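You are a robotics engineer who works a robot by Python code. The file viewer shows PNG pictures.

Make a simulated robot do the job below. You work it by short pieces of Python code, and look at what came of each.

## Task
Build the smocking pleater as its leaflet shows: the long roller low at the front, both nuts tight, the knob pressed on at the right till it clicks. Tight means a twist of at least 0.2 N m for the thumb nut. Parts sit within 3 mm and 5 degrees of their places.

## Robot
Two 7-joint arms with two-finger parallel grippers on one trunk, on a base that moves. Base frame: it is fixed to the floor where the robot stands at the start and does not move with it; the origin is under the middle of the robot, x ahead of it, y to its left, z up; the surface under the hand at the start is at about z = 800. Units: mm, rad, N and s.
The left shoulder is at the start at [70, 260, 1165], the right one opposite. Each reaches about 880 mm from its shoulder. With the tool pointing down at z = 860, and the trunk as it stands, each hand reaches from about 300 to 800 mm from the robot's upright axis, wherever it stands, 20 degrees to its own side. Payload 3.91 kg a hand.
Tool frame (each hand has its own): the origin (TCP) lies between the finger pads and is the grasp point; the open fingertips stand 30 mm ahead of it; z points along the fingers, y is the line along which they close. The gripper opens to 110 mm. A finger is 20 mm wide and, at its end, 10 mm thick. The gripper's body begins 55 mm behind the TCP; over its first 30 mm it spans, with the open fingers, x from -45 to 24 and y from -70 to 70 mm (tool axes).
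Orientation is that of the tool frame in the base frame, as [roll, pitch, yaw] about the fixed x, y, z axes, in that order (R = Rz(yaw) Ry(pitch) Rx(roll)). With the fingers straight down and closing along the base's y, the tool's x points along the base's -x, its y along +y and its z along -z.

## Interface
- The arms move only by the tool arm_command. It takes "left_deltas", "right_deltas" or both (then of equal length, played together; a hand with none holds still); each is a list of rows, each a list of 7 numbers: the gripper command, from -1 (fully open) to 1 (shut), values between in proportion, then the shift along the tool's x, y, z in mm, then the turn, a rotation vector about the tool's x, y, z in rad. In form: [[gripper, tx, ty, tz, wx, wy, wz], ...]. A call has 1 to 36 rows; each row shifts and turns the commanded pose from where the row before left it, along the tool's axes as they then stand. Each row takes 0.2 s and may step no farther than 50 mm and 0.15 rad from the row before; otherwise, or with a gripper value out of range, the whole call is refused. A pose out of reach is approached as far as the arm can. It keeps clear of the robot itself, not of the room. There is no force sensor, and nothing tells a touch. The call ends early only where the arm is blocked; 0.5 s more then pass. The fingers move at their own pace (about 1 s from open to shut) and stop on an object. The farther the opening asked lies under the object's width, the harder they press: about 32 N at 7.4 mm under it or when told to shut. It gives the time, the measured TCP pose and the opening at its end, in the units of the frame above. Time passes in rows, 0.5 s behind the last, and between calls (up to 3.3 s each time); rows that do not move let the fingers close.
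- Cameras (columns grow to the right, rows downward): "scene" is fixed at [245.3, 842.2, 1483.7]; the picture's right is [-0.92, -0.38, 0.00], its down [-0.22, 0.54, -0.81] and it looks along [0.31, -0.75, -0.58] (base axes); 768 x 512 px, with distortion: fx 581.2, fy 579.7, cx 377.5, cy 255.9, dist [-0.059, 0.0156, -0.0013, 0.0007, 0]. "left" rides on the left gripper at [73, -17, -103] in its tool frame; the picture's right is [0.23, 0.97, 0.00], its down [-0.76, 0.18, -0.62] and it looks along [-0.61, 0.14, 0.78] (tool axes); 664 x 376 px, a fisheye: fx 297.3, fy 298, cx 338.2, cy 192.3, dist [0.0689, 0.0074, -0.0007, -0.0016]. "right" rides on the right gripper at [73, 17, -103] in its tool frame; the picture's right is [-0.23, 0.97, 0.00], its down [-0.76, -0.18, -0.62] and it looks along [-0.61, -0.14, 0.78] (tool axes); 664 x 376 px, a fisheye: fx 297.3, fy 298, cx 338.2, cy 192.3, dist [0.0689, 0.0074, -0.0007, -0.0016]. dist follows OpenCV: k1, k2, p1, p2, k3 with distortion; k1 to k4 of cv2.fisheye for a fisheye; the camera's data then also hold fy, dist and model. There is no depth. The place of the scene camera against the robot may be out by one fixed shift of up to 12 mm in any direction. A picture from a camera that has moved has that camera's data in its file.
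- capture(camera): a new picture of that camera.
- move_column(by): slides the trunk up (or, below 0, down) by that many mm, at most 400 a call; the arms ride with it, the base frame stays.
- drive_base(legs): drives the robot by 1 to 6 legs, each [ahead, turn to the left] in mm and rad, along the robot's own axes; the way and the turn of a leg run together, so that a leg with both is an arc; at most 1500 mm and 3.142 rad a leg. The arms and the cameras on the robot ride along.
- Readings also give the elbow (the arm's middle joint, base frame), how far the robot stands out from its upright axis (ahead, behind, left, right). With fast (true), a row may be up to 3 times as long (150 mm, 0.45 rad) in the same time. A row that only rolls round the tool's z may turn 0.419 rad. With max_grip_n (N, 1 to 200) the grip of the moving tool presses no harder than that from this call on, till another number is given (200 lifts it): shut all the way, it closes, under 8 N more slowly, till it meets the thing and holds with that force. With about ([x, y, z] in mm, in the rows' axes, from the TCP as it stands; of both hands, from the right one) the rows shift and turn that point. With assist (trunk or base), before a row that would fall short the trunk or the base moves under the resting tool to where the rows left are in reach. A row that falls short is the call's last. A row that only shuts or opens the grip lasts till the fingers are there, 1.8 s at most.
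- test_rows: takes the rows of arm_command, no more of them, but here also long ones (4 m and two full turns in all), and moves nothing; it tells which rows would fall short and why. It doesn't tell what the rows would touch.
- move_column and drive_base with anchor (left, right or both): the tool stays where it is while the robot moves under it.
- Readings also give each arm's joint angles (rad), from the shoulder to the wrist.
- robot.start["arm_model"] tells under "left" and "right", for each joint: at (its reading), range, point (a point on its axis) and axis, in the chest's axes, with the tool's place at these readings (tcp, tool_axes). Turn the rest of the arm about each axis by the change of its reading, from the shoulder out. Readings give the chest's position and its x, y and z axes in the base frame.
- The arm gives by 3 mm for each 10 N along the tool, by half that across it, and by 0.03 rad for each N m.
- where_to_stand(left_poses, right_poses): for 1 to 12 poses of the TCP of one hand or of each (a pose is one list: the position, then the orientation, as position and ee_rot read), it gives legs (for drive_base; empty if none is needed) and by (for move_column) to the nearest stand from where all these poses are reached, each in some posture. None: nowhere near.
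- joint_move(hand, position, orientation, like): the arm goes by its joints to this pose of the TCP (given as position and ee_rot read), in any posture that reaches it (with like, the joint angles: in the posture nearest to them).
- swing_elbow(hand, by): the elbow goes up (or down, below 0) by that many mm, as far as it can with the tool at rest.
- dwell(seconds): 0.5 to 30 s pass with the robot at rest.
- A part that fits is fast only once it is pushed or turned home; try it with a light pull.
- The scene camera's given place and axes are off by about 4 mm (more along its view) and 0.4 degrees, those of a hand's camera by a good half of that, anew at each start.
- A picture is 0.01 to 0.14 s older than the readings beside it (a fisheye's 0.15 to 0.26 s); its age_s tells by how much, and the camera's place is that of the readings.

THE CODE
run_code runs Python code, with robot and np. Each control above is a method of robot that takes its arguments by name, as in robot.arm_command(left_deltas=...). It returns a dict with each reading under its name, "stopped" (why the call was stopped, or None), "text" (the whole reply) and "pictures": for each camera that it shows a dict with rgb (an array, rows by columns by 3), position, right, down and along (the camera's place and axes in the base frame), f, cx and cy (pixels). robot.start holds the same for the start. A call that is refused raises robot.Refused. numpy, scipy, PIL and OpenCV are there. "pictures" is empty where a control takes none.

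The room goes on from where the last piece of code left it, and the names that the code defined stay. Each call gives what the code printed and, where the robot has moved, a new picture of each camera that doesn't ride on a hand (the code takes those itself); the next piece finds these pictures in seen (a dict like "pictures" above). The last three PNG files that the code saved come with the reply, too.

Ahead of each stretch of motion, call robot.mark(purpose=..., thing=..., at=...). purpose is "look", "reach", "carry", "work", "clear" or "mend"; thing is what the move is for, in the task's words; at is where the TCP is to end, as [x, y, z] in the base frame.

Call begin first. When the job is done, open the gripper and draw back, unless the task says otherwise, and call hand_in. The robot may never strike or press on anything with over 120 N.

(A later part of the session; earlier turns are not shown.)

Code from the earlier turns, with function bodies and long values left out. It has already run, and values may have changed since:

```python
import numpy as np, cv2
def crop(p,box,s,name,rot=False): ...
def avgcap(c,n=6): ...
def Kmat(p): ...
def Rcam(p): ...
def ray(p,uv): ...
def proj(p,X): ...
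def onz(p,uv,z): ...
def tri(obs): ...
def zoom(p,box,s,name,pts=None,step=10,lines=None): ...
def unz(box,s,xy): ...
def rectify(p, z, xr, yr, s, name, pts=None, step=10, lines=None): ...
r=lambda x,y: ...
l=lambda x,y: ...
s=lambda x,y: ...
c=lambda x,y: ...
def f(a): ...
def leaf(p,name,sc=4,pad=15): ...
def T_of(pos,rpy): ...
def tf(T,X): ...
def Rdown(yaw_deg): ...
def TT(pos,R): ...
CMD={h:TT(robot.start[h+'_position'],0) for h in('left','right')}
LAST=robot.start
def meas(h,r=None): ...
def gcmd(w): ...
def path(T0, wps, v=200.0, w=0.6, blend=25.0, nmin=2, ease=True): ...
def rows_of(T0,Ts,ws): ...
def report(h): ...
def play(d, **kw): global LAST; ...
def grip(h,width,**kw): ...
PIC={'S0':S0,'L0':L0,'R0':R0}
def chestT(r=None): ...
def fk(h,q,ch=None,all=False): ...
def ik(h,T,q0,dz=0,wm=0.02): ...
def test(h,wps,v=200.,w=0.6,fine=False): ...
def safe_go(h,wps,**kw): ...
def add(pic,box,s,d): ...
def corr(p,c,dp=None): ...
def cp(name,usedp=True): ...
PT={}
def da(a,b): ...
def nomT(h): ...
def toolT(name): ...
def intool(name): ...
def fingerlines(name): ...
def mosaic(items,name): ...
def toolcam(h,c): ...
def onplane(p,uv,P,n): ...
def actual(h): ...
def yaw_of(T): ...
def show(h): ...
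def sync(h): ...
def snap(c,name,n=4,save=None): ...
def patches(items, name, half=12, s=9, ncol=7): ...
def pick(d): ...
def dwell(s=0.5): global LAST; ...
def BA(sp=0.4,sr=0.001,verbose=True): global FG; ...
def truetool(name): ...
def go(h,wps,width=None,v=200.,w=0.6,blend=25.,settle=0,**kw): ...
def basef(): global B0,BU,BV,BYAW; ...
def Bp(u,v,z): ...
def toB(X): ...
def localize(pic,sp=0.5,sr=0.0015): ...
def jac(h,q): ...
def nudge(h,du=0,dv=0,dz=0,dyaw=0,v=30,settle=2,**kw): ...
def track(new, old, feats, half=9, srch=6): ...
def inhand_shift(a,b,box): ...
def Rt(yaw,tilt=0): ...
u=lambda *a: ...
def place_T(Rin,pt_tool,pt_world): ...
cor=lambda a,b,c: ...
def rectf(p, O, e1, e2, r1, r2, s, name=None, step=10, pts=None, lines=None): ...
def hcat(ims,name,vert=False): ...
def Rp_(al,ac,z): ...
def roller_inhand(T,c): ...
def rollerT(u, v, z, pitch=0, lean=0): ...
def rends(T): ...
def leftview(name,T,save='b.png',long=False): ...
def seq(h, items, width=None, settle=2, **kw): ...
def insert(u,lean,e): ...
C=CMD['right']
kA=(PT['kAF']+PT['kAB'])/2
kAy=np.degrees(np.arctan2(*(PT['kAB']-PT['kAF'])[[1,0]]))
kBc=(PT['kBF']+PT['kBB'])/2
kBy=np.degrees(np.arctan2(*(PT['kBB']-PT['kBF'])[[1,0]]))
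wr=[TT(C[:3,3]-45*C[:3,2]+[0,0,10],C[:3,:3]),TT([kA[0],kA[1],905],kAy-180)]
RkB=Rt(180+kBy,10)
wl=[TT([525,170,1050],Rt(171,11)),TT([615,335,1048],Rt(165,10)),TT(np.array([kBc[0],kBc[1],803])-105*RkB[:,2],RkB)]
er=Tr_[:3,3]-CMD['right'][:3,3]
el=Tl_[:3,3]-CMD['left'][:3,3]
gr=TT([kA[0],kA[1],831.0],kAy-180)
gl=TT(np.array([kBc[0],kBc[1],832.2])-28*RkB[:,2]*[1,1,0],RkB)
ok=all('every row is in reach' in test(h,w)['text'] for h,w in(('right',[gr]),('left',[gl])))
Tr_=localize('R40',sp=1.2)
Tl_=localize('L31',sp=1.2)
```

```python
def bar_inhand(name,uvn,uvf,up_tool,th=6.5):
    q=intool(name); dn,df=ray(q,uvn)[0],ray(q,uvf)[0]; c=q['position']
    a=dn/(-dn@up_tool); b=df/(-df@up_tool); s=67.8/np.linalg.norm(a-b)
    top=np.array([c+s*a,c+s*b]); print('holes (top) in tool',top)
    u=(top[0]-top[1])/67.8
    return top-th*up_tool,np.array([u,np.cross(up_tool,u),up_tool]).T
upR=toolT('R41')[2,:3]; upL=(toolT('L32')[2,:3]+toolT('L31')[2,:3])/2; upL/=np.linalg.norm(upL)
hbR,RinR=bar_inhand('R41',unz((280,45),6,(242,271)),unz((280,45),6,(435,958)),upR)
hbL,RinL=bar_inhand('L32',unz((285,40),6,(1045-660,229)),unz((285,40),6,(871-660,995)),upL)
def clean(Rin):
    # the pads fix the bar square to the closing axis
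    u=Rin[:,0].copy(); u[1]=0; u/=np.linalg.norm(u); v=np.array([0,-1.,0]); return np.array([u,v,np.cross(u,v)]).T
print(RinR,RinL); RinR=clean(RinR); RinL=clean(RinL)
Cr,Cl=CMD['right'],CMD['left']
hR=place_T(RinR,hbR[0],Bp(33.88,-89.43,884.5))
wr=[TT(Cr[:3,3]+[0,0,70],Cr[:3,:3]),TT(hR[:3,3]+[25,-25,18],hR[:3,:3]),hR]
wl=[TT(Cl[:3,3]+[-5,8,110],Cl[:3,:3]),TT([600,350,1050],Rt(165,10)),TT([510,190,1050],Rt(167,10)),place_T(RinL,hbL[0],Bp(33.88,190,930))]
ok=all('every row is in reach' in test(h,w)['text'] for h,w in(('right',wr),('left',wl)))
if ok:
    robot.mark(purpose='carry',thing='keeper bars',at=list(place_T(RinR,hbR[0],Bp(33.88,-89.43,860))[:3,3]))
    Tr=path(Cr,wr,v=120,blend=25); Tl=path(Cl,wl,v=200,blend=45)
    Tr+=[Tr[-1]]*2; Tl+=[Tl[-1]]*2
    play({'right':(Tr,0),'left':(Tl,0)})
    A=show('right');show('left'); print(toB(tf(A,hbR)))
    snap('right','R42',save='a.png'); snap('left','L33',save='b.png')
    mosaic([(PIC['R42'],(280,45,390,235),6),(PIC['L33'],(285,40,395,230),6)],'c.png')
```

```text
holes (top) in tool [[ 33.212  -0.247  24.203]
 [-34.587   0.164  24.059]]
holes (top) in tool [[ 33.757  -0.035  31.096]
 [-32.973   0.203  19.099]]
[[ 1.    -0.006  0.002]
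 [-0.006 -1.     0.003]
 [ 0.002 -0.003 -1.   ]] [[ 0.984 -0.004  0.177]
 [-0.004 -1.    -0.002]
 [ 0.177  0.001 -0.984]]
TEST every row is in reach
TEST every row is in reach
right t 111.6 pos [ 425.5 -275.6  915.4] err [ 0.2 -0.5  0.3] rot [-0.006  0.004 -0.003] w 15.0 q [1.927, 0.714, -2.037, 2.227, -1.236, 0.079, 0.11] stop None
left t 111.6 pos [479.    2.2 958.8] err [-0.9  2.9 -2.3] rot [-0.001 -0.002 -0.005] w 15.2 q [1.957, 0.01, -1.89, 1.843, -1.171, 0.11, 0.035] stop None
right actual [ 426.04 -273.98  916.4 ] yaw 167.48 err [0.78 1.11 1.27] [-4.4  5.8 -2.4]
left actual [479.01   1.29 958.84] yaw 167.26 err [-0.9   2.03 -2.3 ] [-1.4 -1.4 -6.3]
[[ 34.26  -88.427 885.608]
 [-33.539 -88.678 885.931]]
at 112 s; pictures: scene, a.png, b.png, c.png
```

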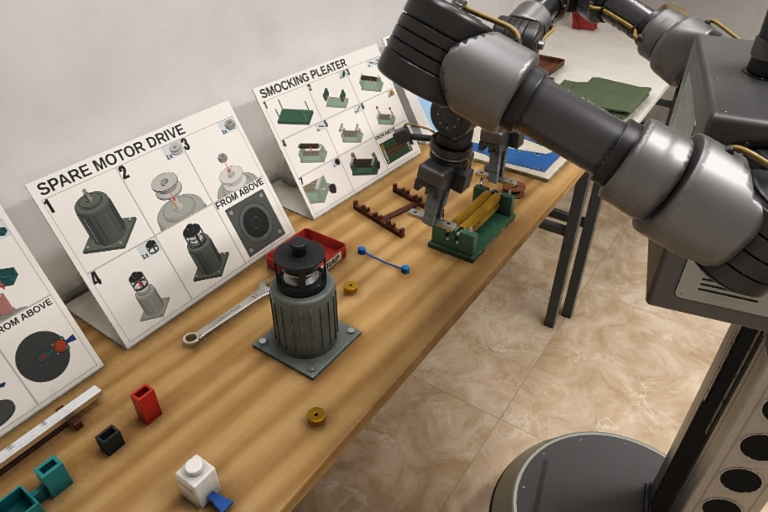

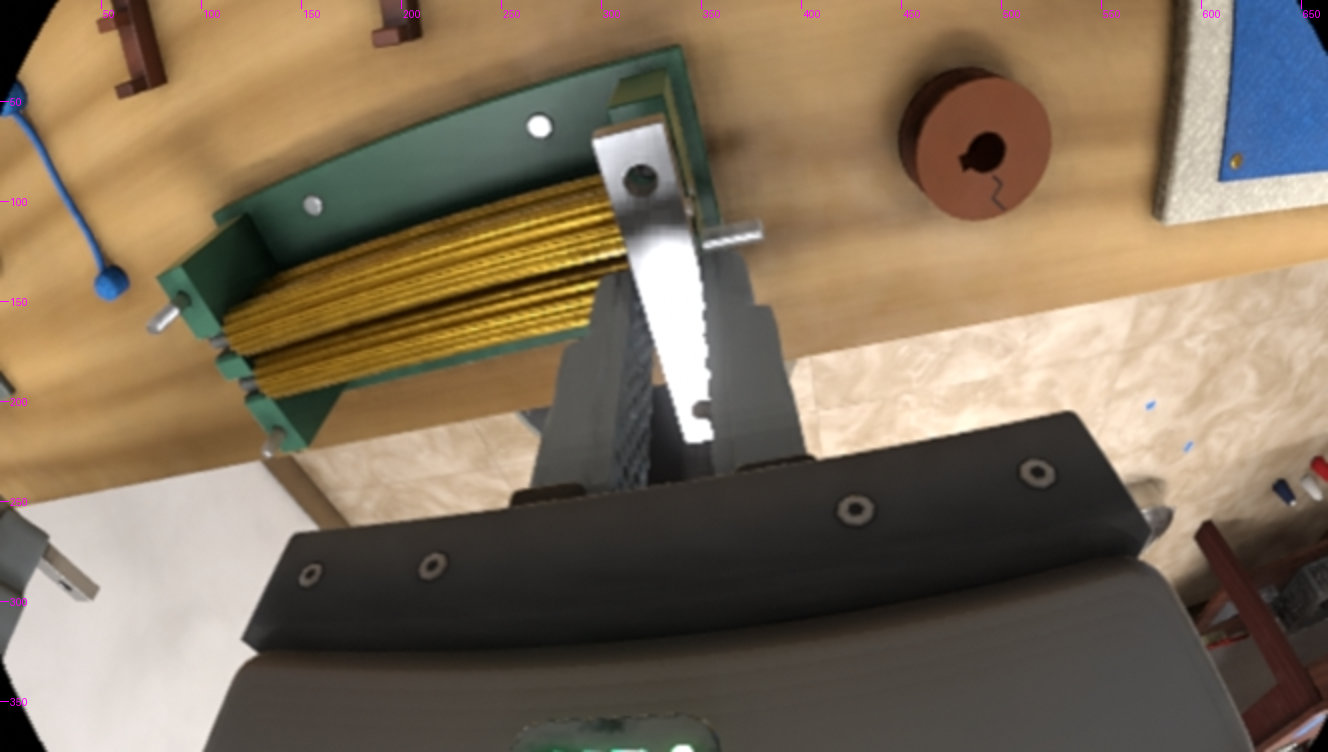

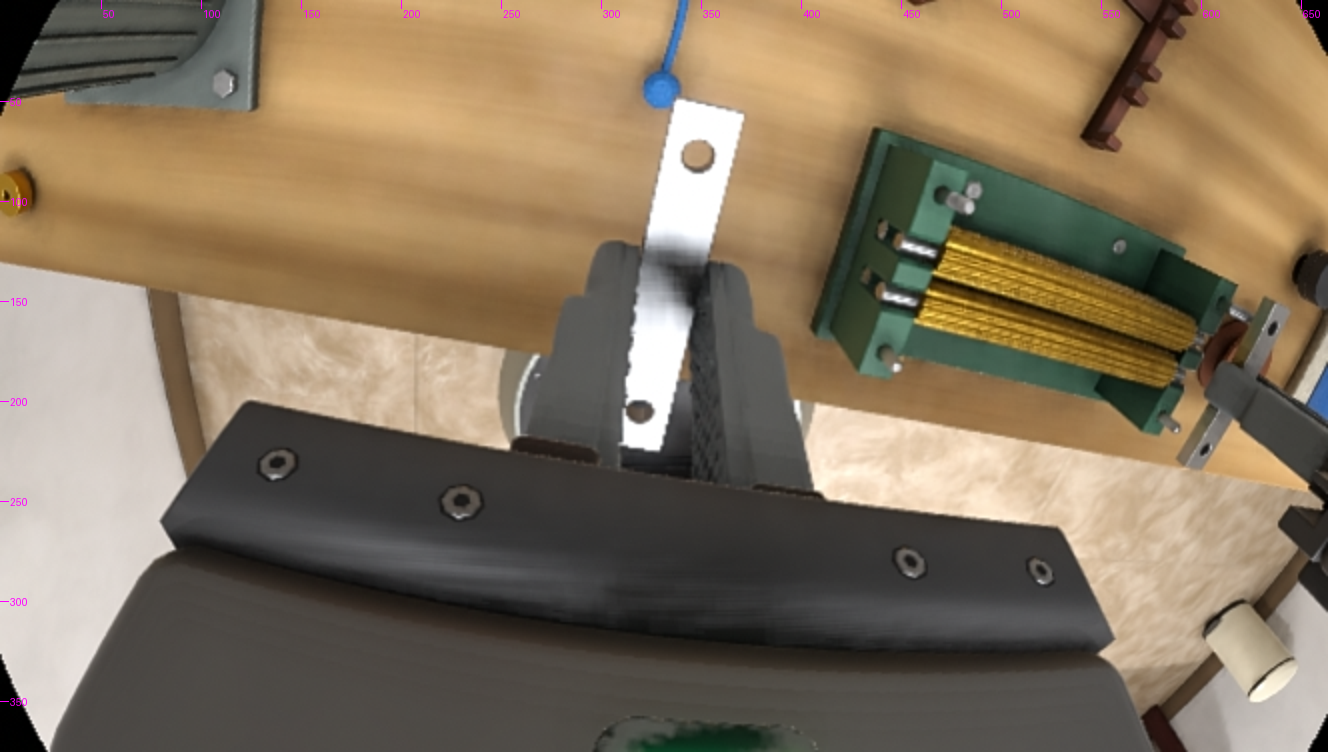

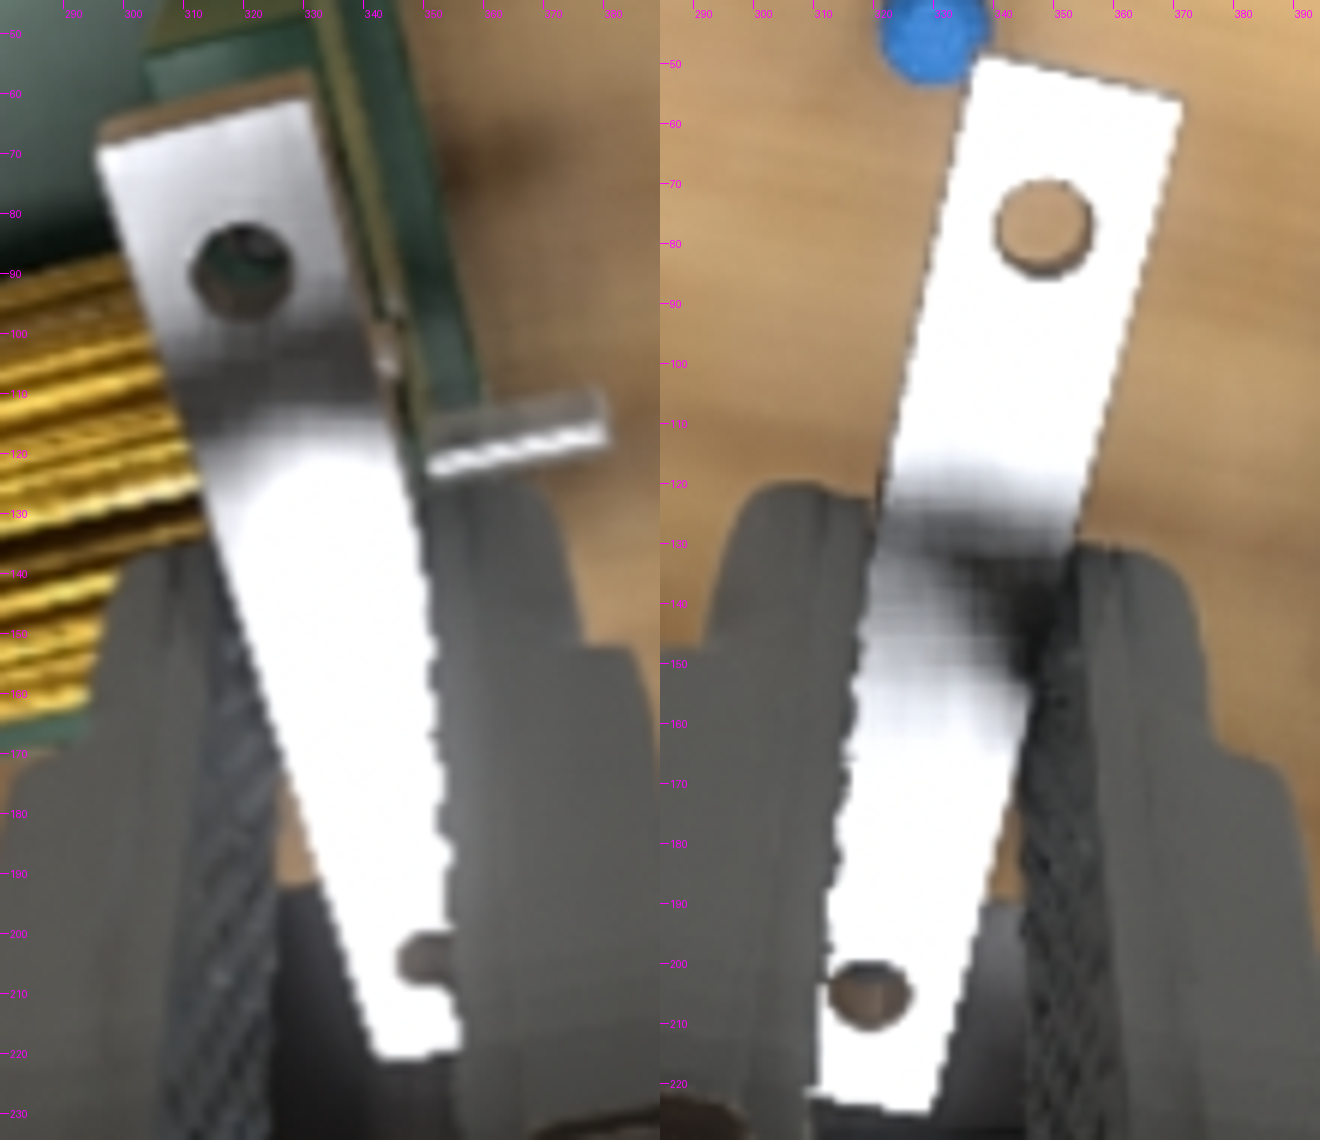

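```python
hbR=hbR-0.5*upR; hbL=hbL-0.5*upL
track('R42','R11',['sR','sL','pBL','pul','bBR'],half=7)
T=localize('R42',sp=0.9); print(toB(tf(T,hbR)),'cmd',toB(tf(CMD['right'],hbR)))
patches([('R42',k) for k in('sR','sL','pBL','pFL','pul','bBR','pBR')]+[('L33',k) for k in('sR','sL','pBL','pFL','pFR','bBL','m3')],'a.png')
```

```text
R42 dp [ 0.57 -1.05 -0.16] [-0.4 -0.5 -0.1] rms 0.17
[[ 35.115 -89.358 884.924]
 [-32.684 -89.599 885.21 ]] cmd [[ 33.88  -89.428 884.   ]
 [-33.919 -89.84  884.   ]]
at 112 s; pictures: a.png
```

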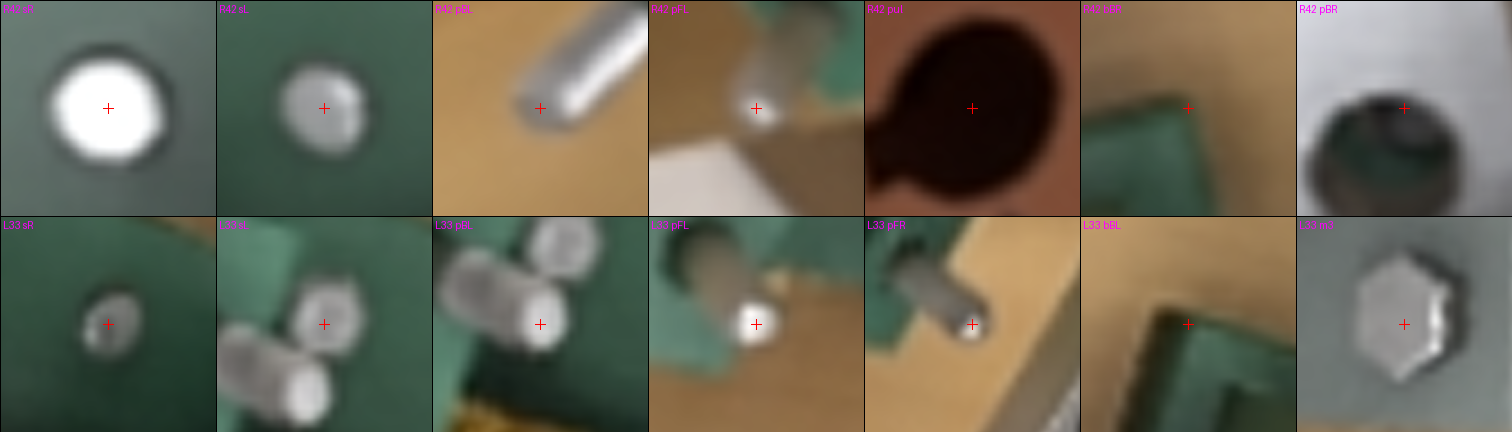

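```python
def step_in(h,du,dv,z_now,z_mid,z_end):
    T0=CMD[h].copy()
    a=TT(T0[:3,3]+du*BU+dv*BV+[0,0,z_mid-z_now],T0[:3,:3]); b=TT(a[:3,3]+[0,0,z_end-z_mid],T0[:3,:3])
    return seq(h,[(a,2),(a,1),(b,3)],settle=2)
step_in('right',-1.1,0.05,884.9,881.5,876.3)
show('right'); snap('right','R43'); track('R43','R42',['sR','sL','pBL','pul','bBR'],half=7)
T=localize('R43',sp=0.9); print(toB(tf(T,hbR)),'cmd',toB(tf(CMD['right'],hbR)))
mosaic([(PIC['R42'],(280,45,390,235),6),(PIC['R43'],(280,45,390,235),6)],'c.png')
```

```text
right t 113.3 pos [ 424.7 -276.5  906.7] err [ 0.5 -1.7  0.2] rot [-0.006  0.004 -0.004] w 15.0 q [1.902, 0.714, -2.042, 2.224, -1.229, 0.052, 0.108] stop None
right actual [ 425.3  -274.44  905.7 ] yaw 167.46 err [ 1.11  0.36 -0.83] [-5.2  3.3 -2.7]
R43 dp [-0.01 -0.59  0.55] [-0.4  0.3 -0.9] rms 0.26
[[ 33.819 -89.666 875.055]
 [-33.98  -89.835 875.219]] cmd [[ 32.78  -89.378 875.4  ]
 [-35.019 -89.79  875.4  ]]
at 113 s; pictures: scene, c.png
```

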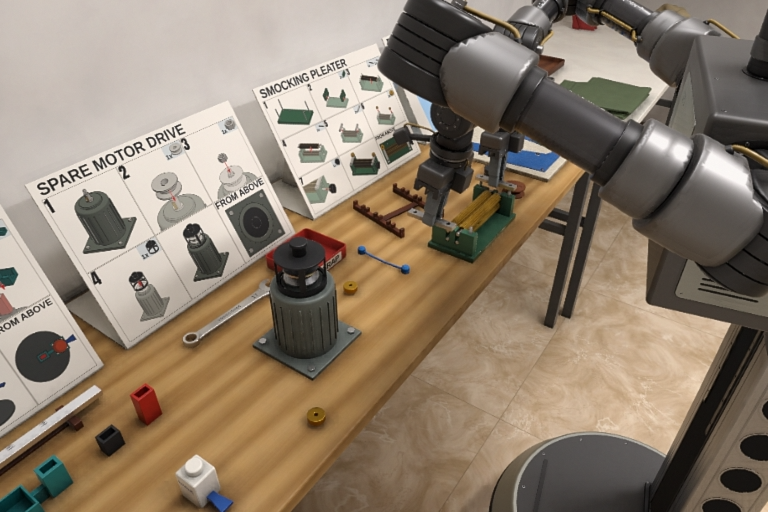

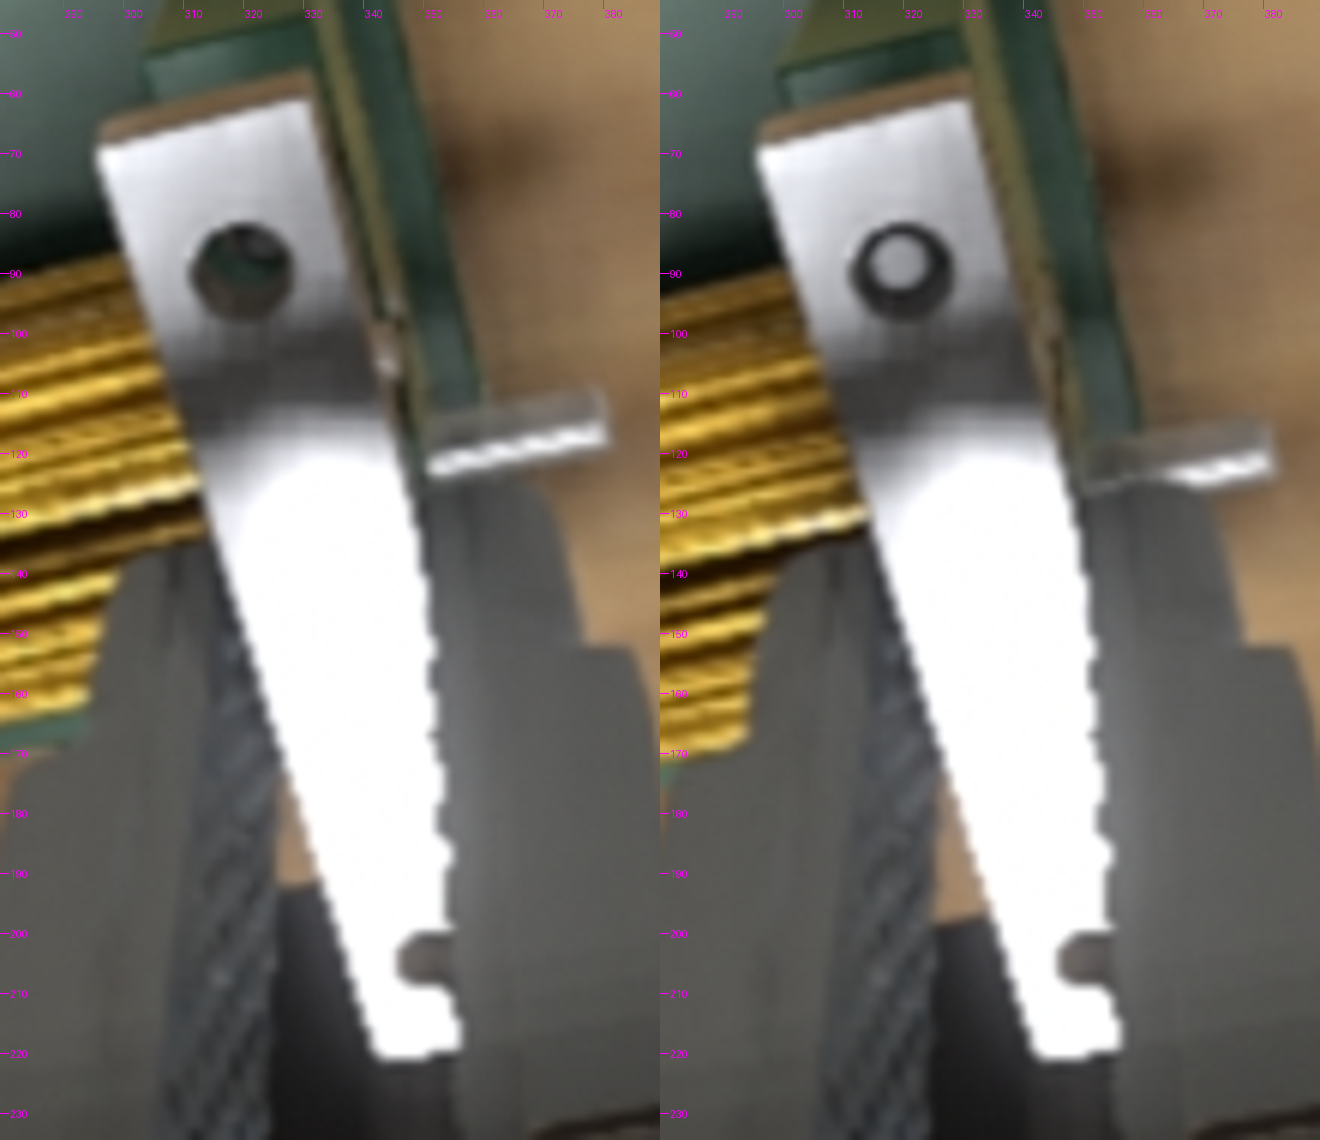

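```python
nudge('right',0.1,0.3,-6.5,v=14,settle=1)
A=show('right'); snap('right','R44'); d=inhand_shift('R43','R44',(333,200,352,226))
if np.abs(d).max()<1:
    nudge('right',0,0,-7.5,v=20,settle=1); A=show('right'); print(toB(tf(A,hbR))); snap('right','R45')
    mosaic([(PIC['R44'],(280,45,390,235),6),(PIC['R45'],(280,45,390,235),6)],'c.png')
snap('left','L34'); zoom(PIC['L34'],(530,110,650,240),8,'b.png')
```

```text
right t 114.6 pos [ 424.7 -274.8  900.7] err [ 0.3 -0.3  0.7] rot [-0.006  0.004 -0.004] w 15.0 q [1.887, 0.712, -2.046, 2.217, -1.223, 0.037, 0.103] stop None
right actual [ 425.29 -274.14  900.84] yaw 167.4 err [0.93 0.39 0.81] [-4.   4.8 -3.7]
in-hand shift px [0. 0.] 1.0
right t 115.7 pos [ 425.  -274.3  893.8] err [0.6 0.2 1.3] rot [-0.006  0.004 -0.004] w 15.0 q [1.868, 0.709, -2.049, 2.21, -1.218, 0.019, 0.098] stop None
right actual [ 425.22 -273.99  891.74] yaw 167.41 err [ 0.86  0.54 -0.79] [-3.4  4.5 -3.6]
[[ 33.494 -88.622 860.484]
 [-34.305 -88.788 860.731]]
at 116 s; pictures: scene, c.png, b.png
```

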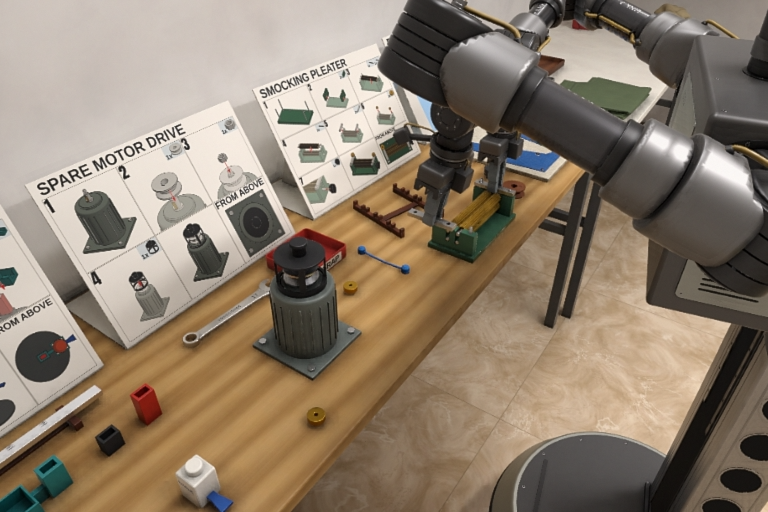

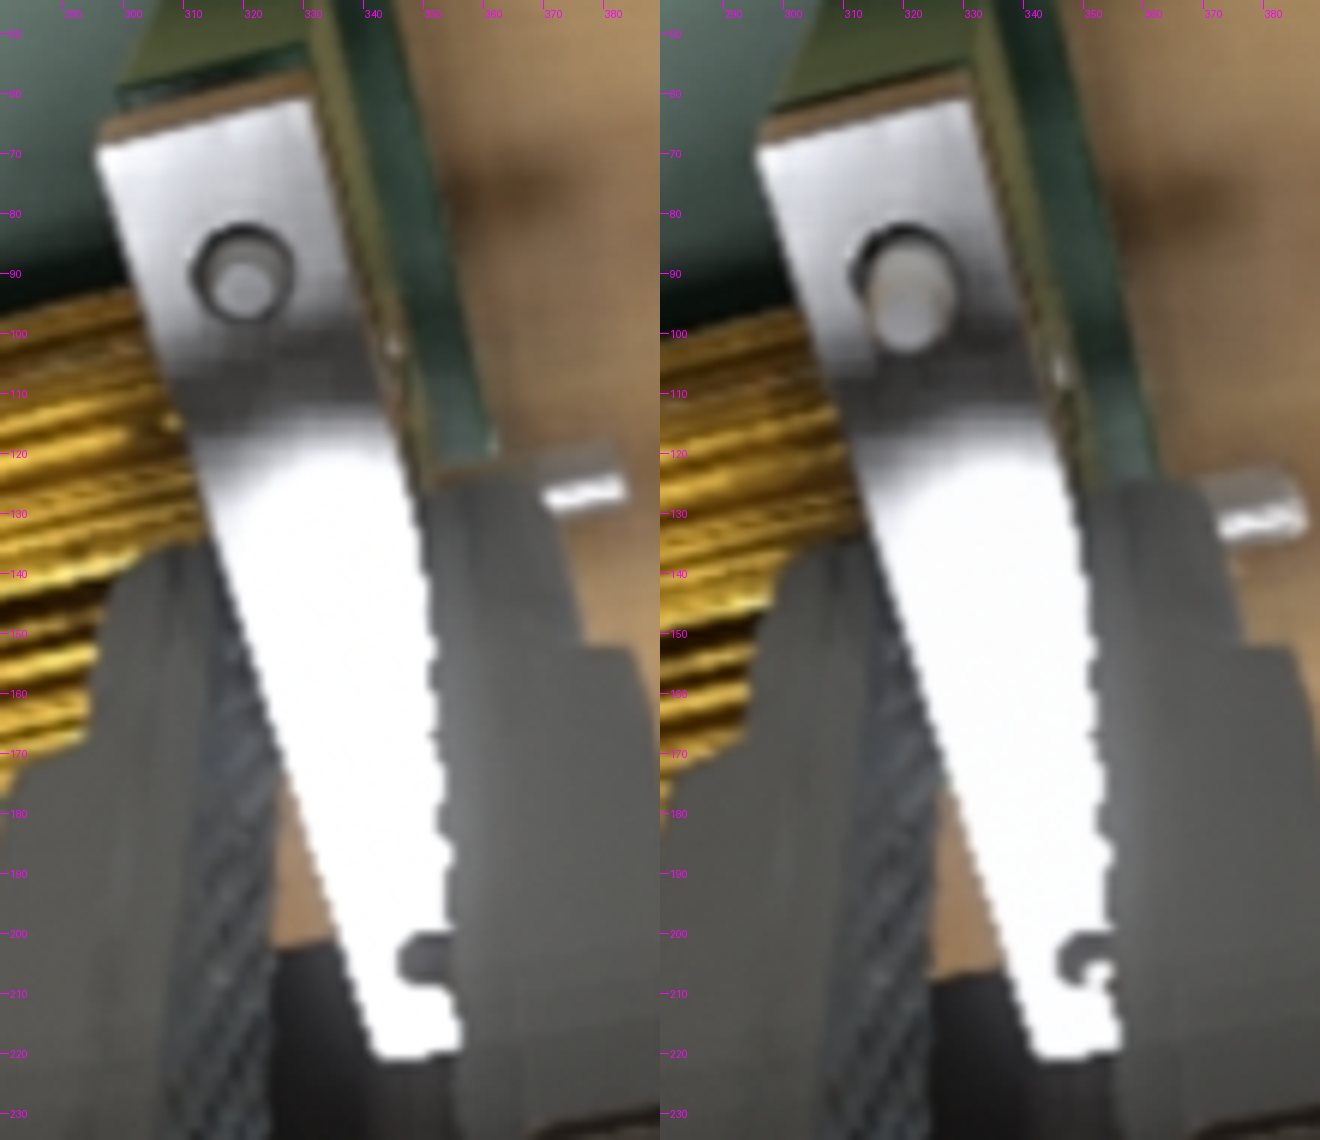

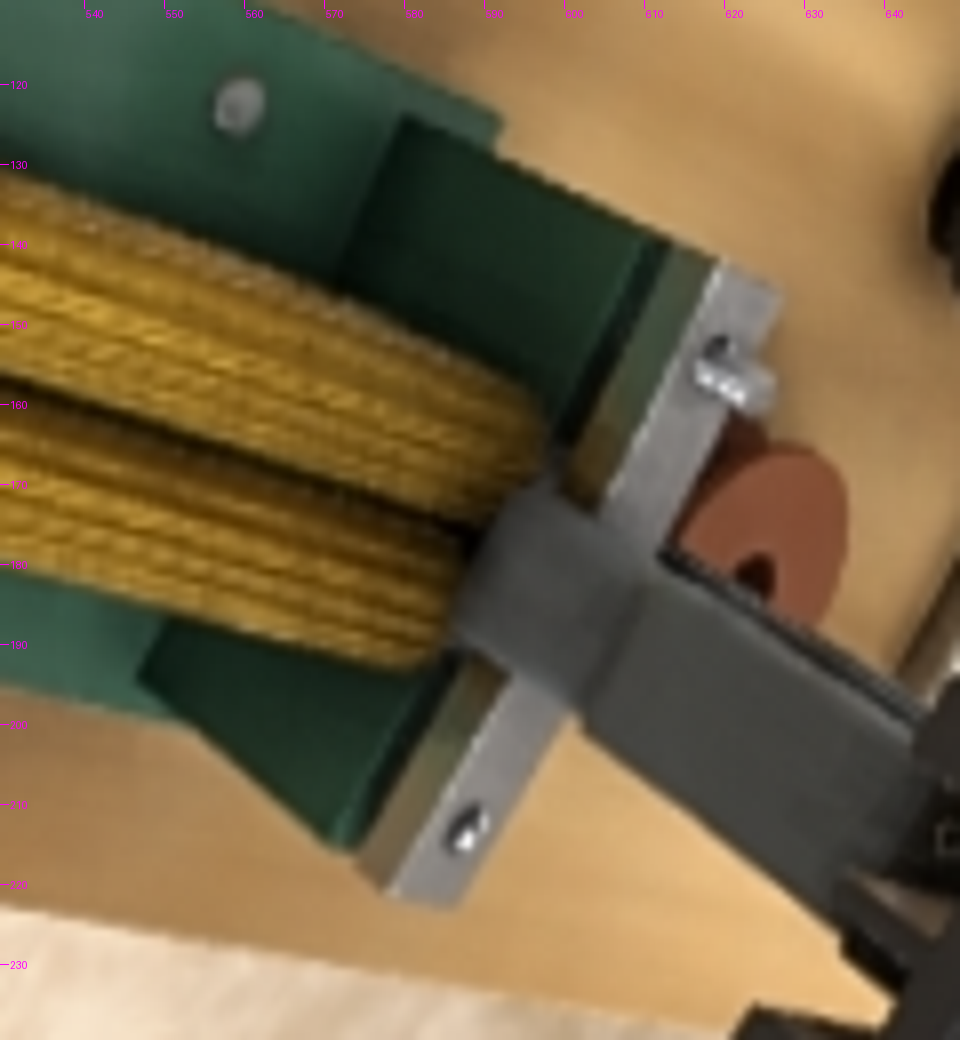

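```python
robot.mark(purpose='clear',thing='right keeper bar',at=[445,-320,965])
grip('right',36)
Cr=CMD['right']
wr=[TT(Cr[:3,3]+[0,0,45],Cr[:3,:3]),TT([445,-320,965],Cr[:3,:3])]
CMD['left'][:3,3]+=[-0.3,1.0,-0.5]
hL=place_T(RinL,hbL[0],Bp(33.89,89.41,884.5))
wl=[TT(hL[:3,3]+[4,18,14],hL[:3,:3]),hL]
ok=all('every row is in reach' in test(h,w)['text'] for h,w in(('right',wr),('left',wl)))
if ok:
    robot.mark(purpose='carry',thing='left keeper bar',at=list(place_T(RinL,hbL[0],Bp(33.88,89.43,861))[:3,3]))
    Tr=path(Cr,wr,v=120,blend=20); Tl=[CMD['left']]*2+path(CMD['left'],wl,v=90,blend=15); Tl+=[Tl[-1]]*2
    play({'right':(Tr,36),'left':(Tl,0)})
    show('right');A=show('left')
    snap('right','R46',save='a.png'); snap('left','L35')
    track('L35','L10',['sR','sL','m3','pul'],half=6); T=localize('L35',sp=0.9); print(toB(tf(T,hbL)),'cmd',toB(tf(CMD['left'],hbL)))
    patches([('L35',k) for k in('sR','sL','pBL','pBR','pFR','bBL','m3','pul')],'b.png')
    zoom(PIC['L35'],(285,40,395,230),6,'c.png')
```

```text
right t 116.3 pos [ 425.3 -274.5  893.6] err [0.9 0.  1.1] rot [-0.002  0.001 -0.003] w 36.1 q [1.868, 0.712, -2.049, 2.211, -1.216, 0.014, 0.098] stop None
TEST every row is in reach
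TEST every row is in reach
right t 119.1 pos [ 445.9 -321.1  964.2] err [ 0.9 -1.1 -0.8] rot [-0.001  0.002 -0.003] w 36.1 q [2.1, 0.803, -2.107, 2.145, -1.262, 0.225, -0.072] stop None
left t 119.1 pos [458.2 -99.2 913.7] err [-0.1 -0.2 -2.4] rot [-0.004 -0.001 -0.006] w 15.2 q [1.862, -0.262, -1.902, 1.602, -1.168, 0.091, 0.079] stop None
right actual [ 446.03 -319.78  964.4 ] yaw 167.41 err [ 1.03  0.22 -0.6 ] [-1.3  1.4 -3.6]
left actual [456.49 -99.6  913.94] yaw 167.27 err [-1.85 -0.61 -2.19] [-0.4 -1.2 -6.1]
lost sR 0.7453759908676147
lost sL 0.7968503832817078
lost m3 0.29675012826919556
L35 dp [ 0.88  0.12 -0.63] [ 0.5 -0.6  0.6] rms 0.11
[[ 33.164  88.579 881.706]
 [-34.636  88.714 881.587]] cmd [[ 33.89   89.41  884.5  ]
 [-33.91   89.172 884.5  ]]
at 119 s; pictures: scene, a.png, b.png, c.png
```

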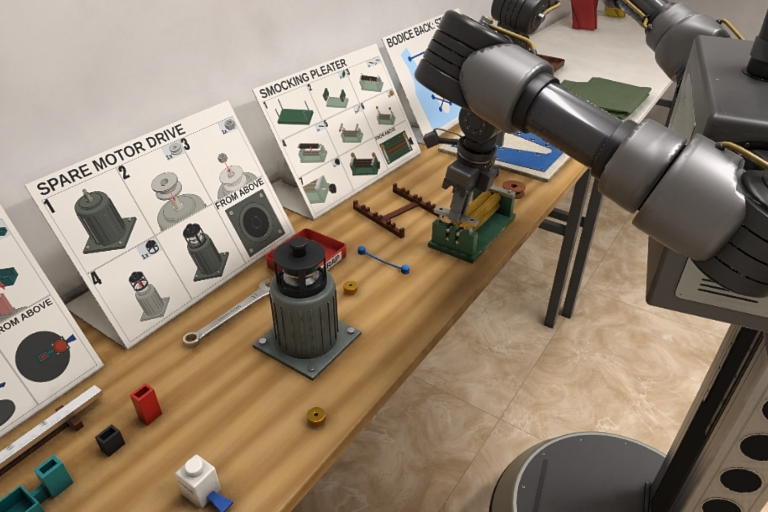

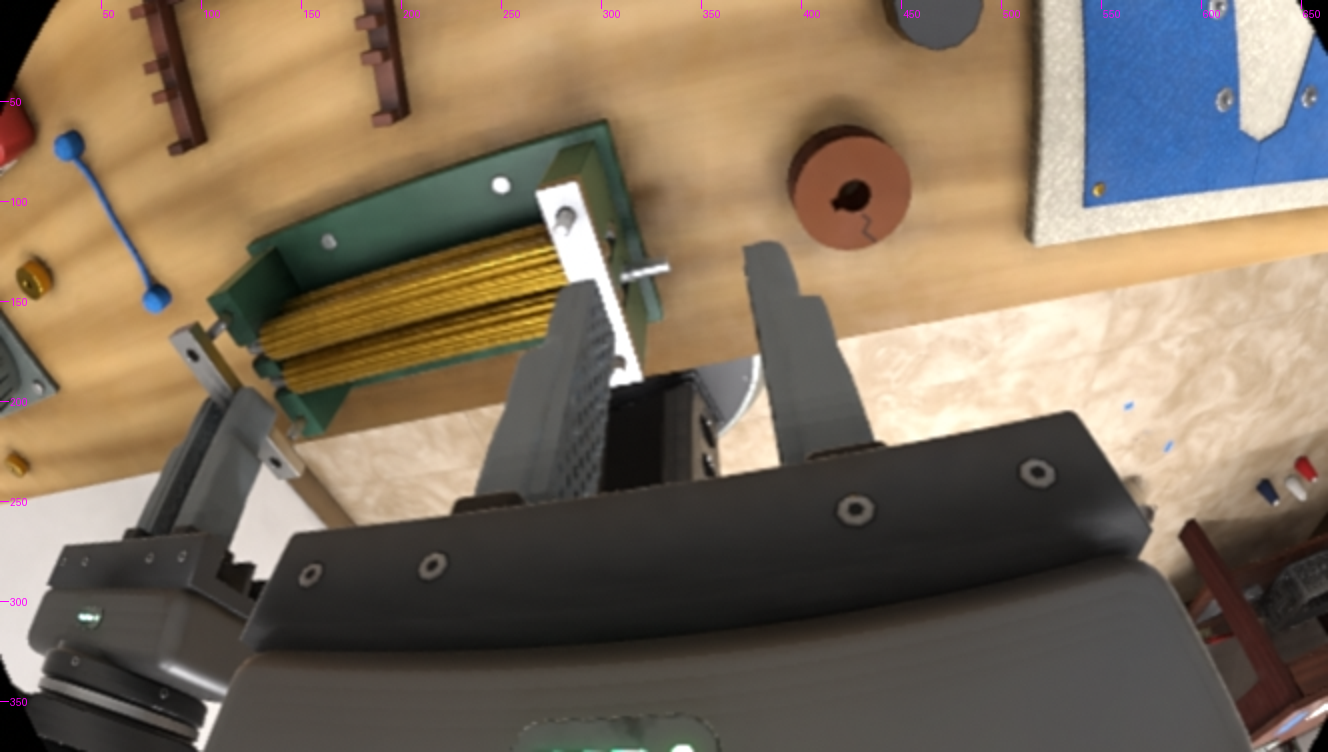

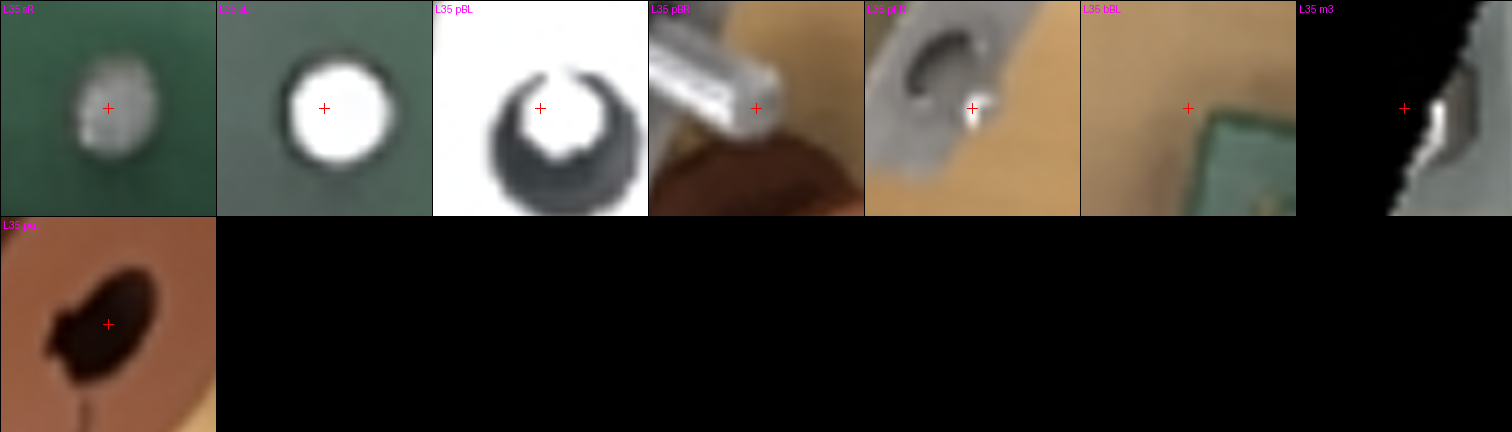

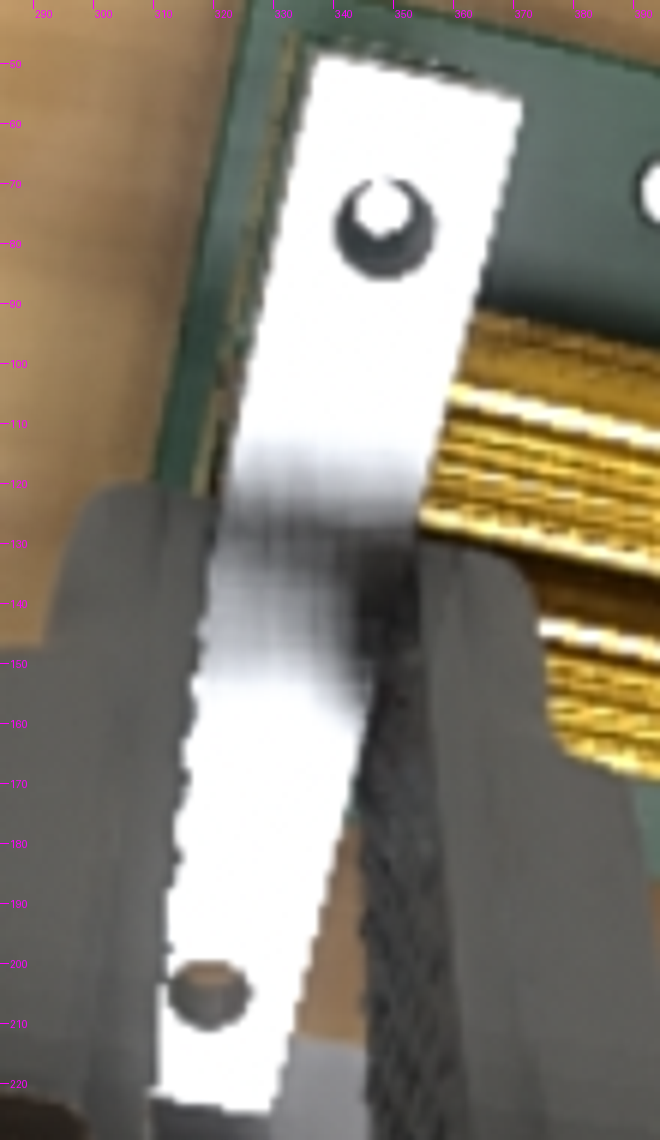

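```python
pick({('L35','sR'):(118,107),('L35','sL'):(339,113),('L35','pBL'):(562,116),('L35','pBR'):(757,103),('L35','pFR'):(978,110),('L35','bBL'):(1209,109)})
T=localize('L35',sp=0.9); h=toB(tf(T,hbL)); print(h)
du,dv=33.89-h[0,0],89.41-h[0,1]
if abs(du)<2 and abs(dv)<2:
    step_in('left',du*0.9,dv*0.9,h[0,2],h[0,2]-1,876.0)
    show('left'); snap('left','L36'); track('L36','L35',['sR','sL','pBR','pul','bBL'],half=7)
    T=localize('L36',sp=0.9); print(toB(tf(T,hbL)),'cmd',toB(tf(CMD['left'],hbL))); inhand_shift('L35','L36',(310,195,335,228))
    zoom(PIC['L36'],(285,40,395,230),6,'c.png')
```

```text
L35 dp [1.29 1.39 0.08] [ 0.8 -0.2  0.4] rms 0.33
[[ 33.214  89.932 882.426]
 [-34.586  90.075 882.34 ]]
left t 120.8 pos [458.  -98.8 908. ] err [-0.8  0.8 -1.7] rot [-0.002  0.    -0.008] w 15.2 q [1.85, -0.267, -1.911, 1.595, -1.162, 0.082, 0.075] stop None
left actual [ 456.42 -100.25  906.43] yaw 167.25 err [-2.42 -0.66 -3.28] [-1.   0.2 -6.6]
L36 dp [1.37 1.15 1.04] [ 0.4 -0.8  1.5] rms 0.28
[[ 33.5    88.964 875.812]
 [-34.3    89.073 875.765]] cmd [[ 34.499  88.941 878.074]
 [-33.301  88.703 878.074]]
in-hand shift px [0. 0.] 1.0
at 121 s; pictures: scene, c.png
```

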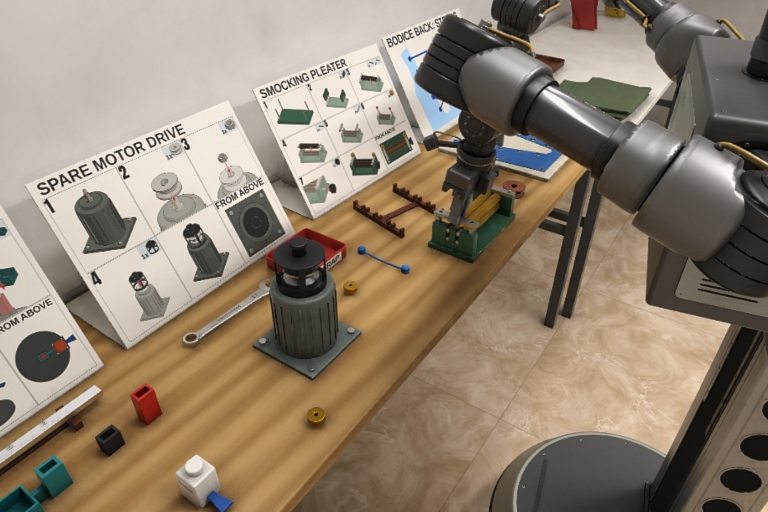

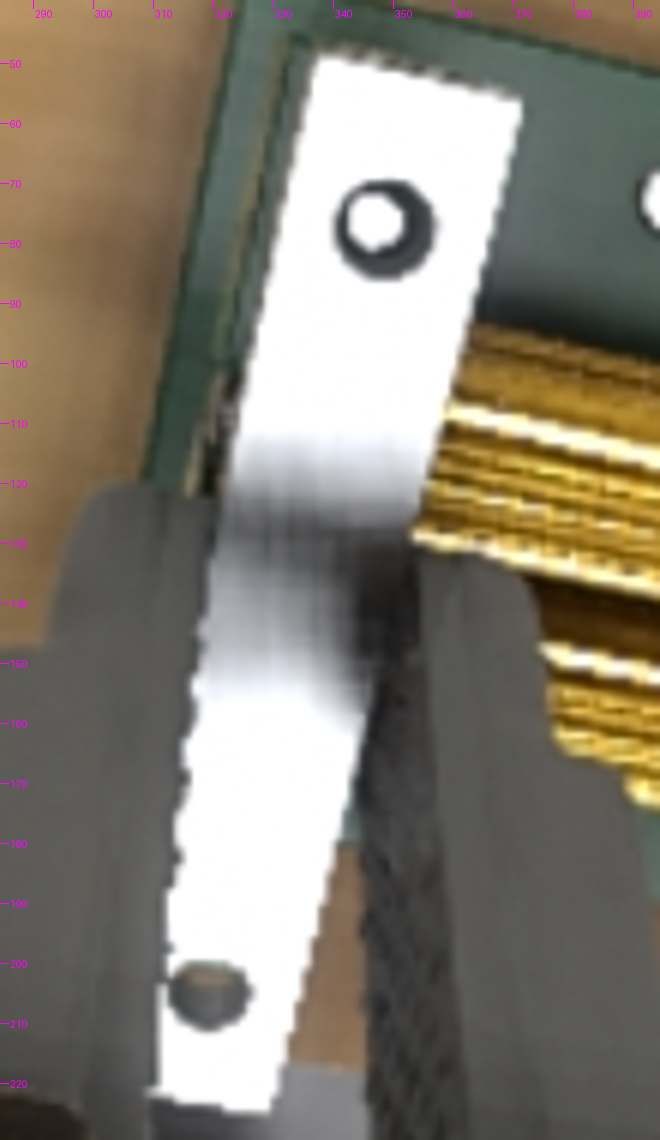

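```python
nudge('left',0.3,0.3,-7,v=14,settle=1)
A=show('left'); snap('left','L37'); d=inhand_shift('L35','L37',(310,213,335,229))
if np.abs(d).max()<1:
    nudge('left',0,0,-7.3,v=20,settle=1); A=show('left'); print(toB(tf(A,hbL))); snap('left','L38')
    mosaic([(PIC['L37'],(285,40,395,230),6),(PIC['L38'],(285,40,395,230),6)],'c.png')
snap('right','R47'); zoom(PIC['R47'],(70,130,190,250),8,'b.png')
print(PT['n1'],PT['n2'])
qr=np.array(LAST['right_joint angles'])
for dz in(0,-50,-100,-150):
    for z in(832,930):
        qq=qr.copy(); qq[6]=-1.5
        q,e,m,el=ik('right',TT([603.2,92.3,z],-100),qq,dz); print(dz,z,q,round(e,2),round(m,2),el.round())
```

```text
left t 122.1 pos [459.3 -98.8 901.8] err [ 0.1  0.6 -0.9] rot [-0.004 -0.001 -0.009] w 15.2 q [1.84, -0.269, -1.918, 1.592, -1.157, 0.07, 0.073] stop None
left actual [ 458.52 -100.6   902.14] yaw 167.29 err [-0.67 -1.25 -0.57] [-2.9 -1.5 -6. ]
in-hand shift px [0. 0.] 1.0
left t 123.3 pos [458.4 -99.7 894. ] err [-0.8 -0.3 -1.4] rot [-0.003 -0.002 -0.005] w 15.2 q [1.822, -0.272, -1.93, 1.585, -1.15, 0.056, 0.07] stop None
left actual [458.24 -99.8  893.52] yaw 167.22 err [-0.96 -0.45 -1.89] [-1.7  0.  -7.1]
[[ 33.97   88.268 861.9  ]
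 [-33.829  88.514 861.878]]
[525.677 381.443 812.886] [602.694  91.997 813.155]
0 832 [ 1.626 -0.401 -2.237  0.733 -1.033  0.512 -1.686] 16.71 0.0 [ 410.  -90. 1164.]
0 930 [ 1.854 -0.401 -2.277  0.841 -1.013  0.71  -1.591] 12.6 0.0 [ 402.  -91. 1240.]
-50 832 [ 1.739 -0.401 -2.246  0.788 -1.043  0.604 -1.645] 13.81 0.0 [ 408.  -90. 1152.]
-50 930 [ 1.979 -0.401 -2.333  0.894 -0.932  0.834 -1.513] 12.78 0.0 [ 391.  -92. 1229.]
-100 832 [ 1.859 -0.401 -2.279  0.843 -1.011  0.715 -1.588] 12.58 0.0 [ 401.  -91. 1141.]
-100 930 [ 2.102 -0.401 -2.408  0.938 -0.794  0.965 -1.405] 14.13 0.0 [ 375.  -94. 1217.]
-150 832 [ 1.984 -0.401 -2.335  0.896 -0.928  0.84  -1.509] 12.82 0.0 [ 390.  -92. 1131.]
-150 930 [ 2.216 -0.401 -2.502  0.96  -0.588  1.099 -1.258] 16.14 0.0 [ 358.  -96. 1199.]
at 123 s; pictures: scene, c.png, b.png
```

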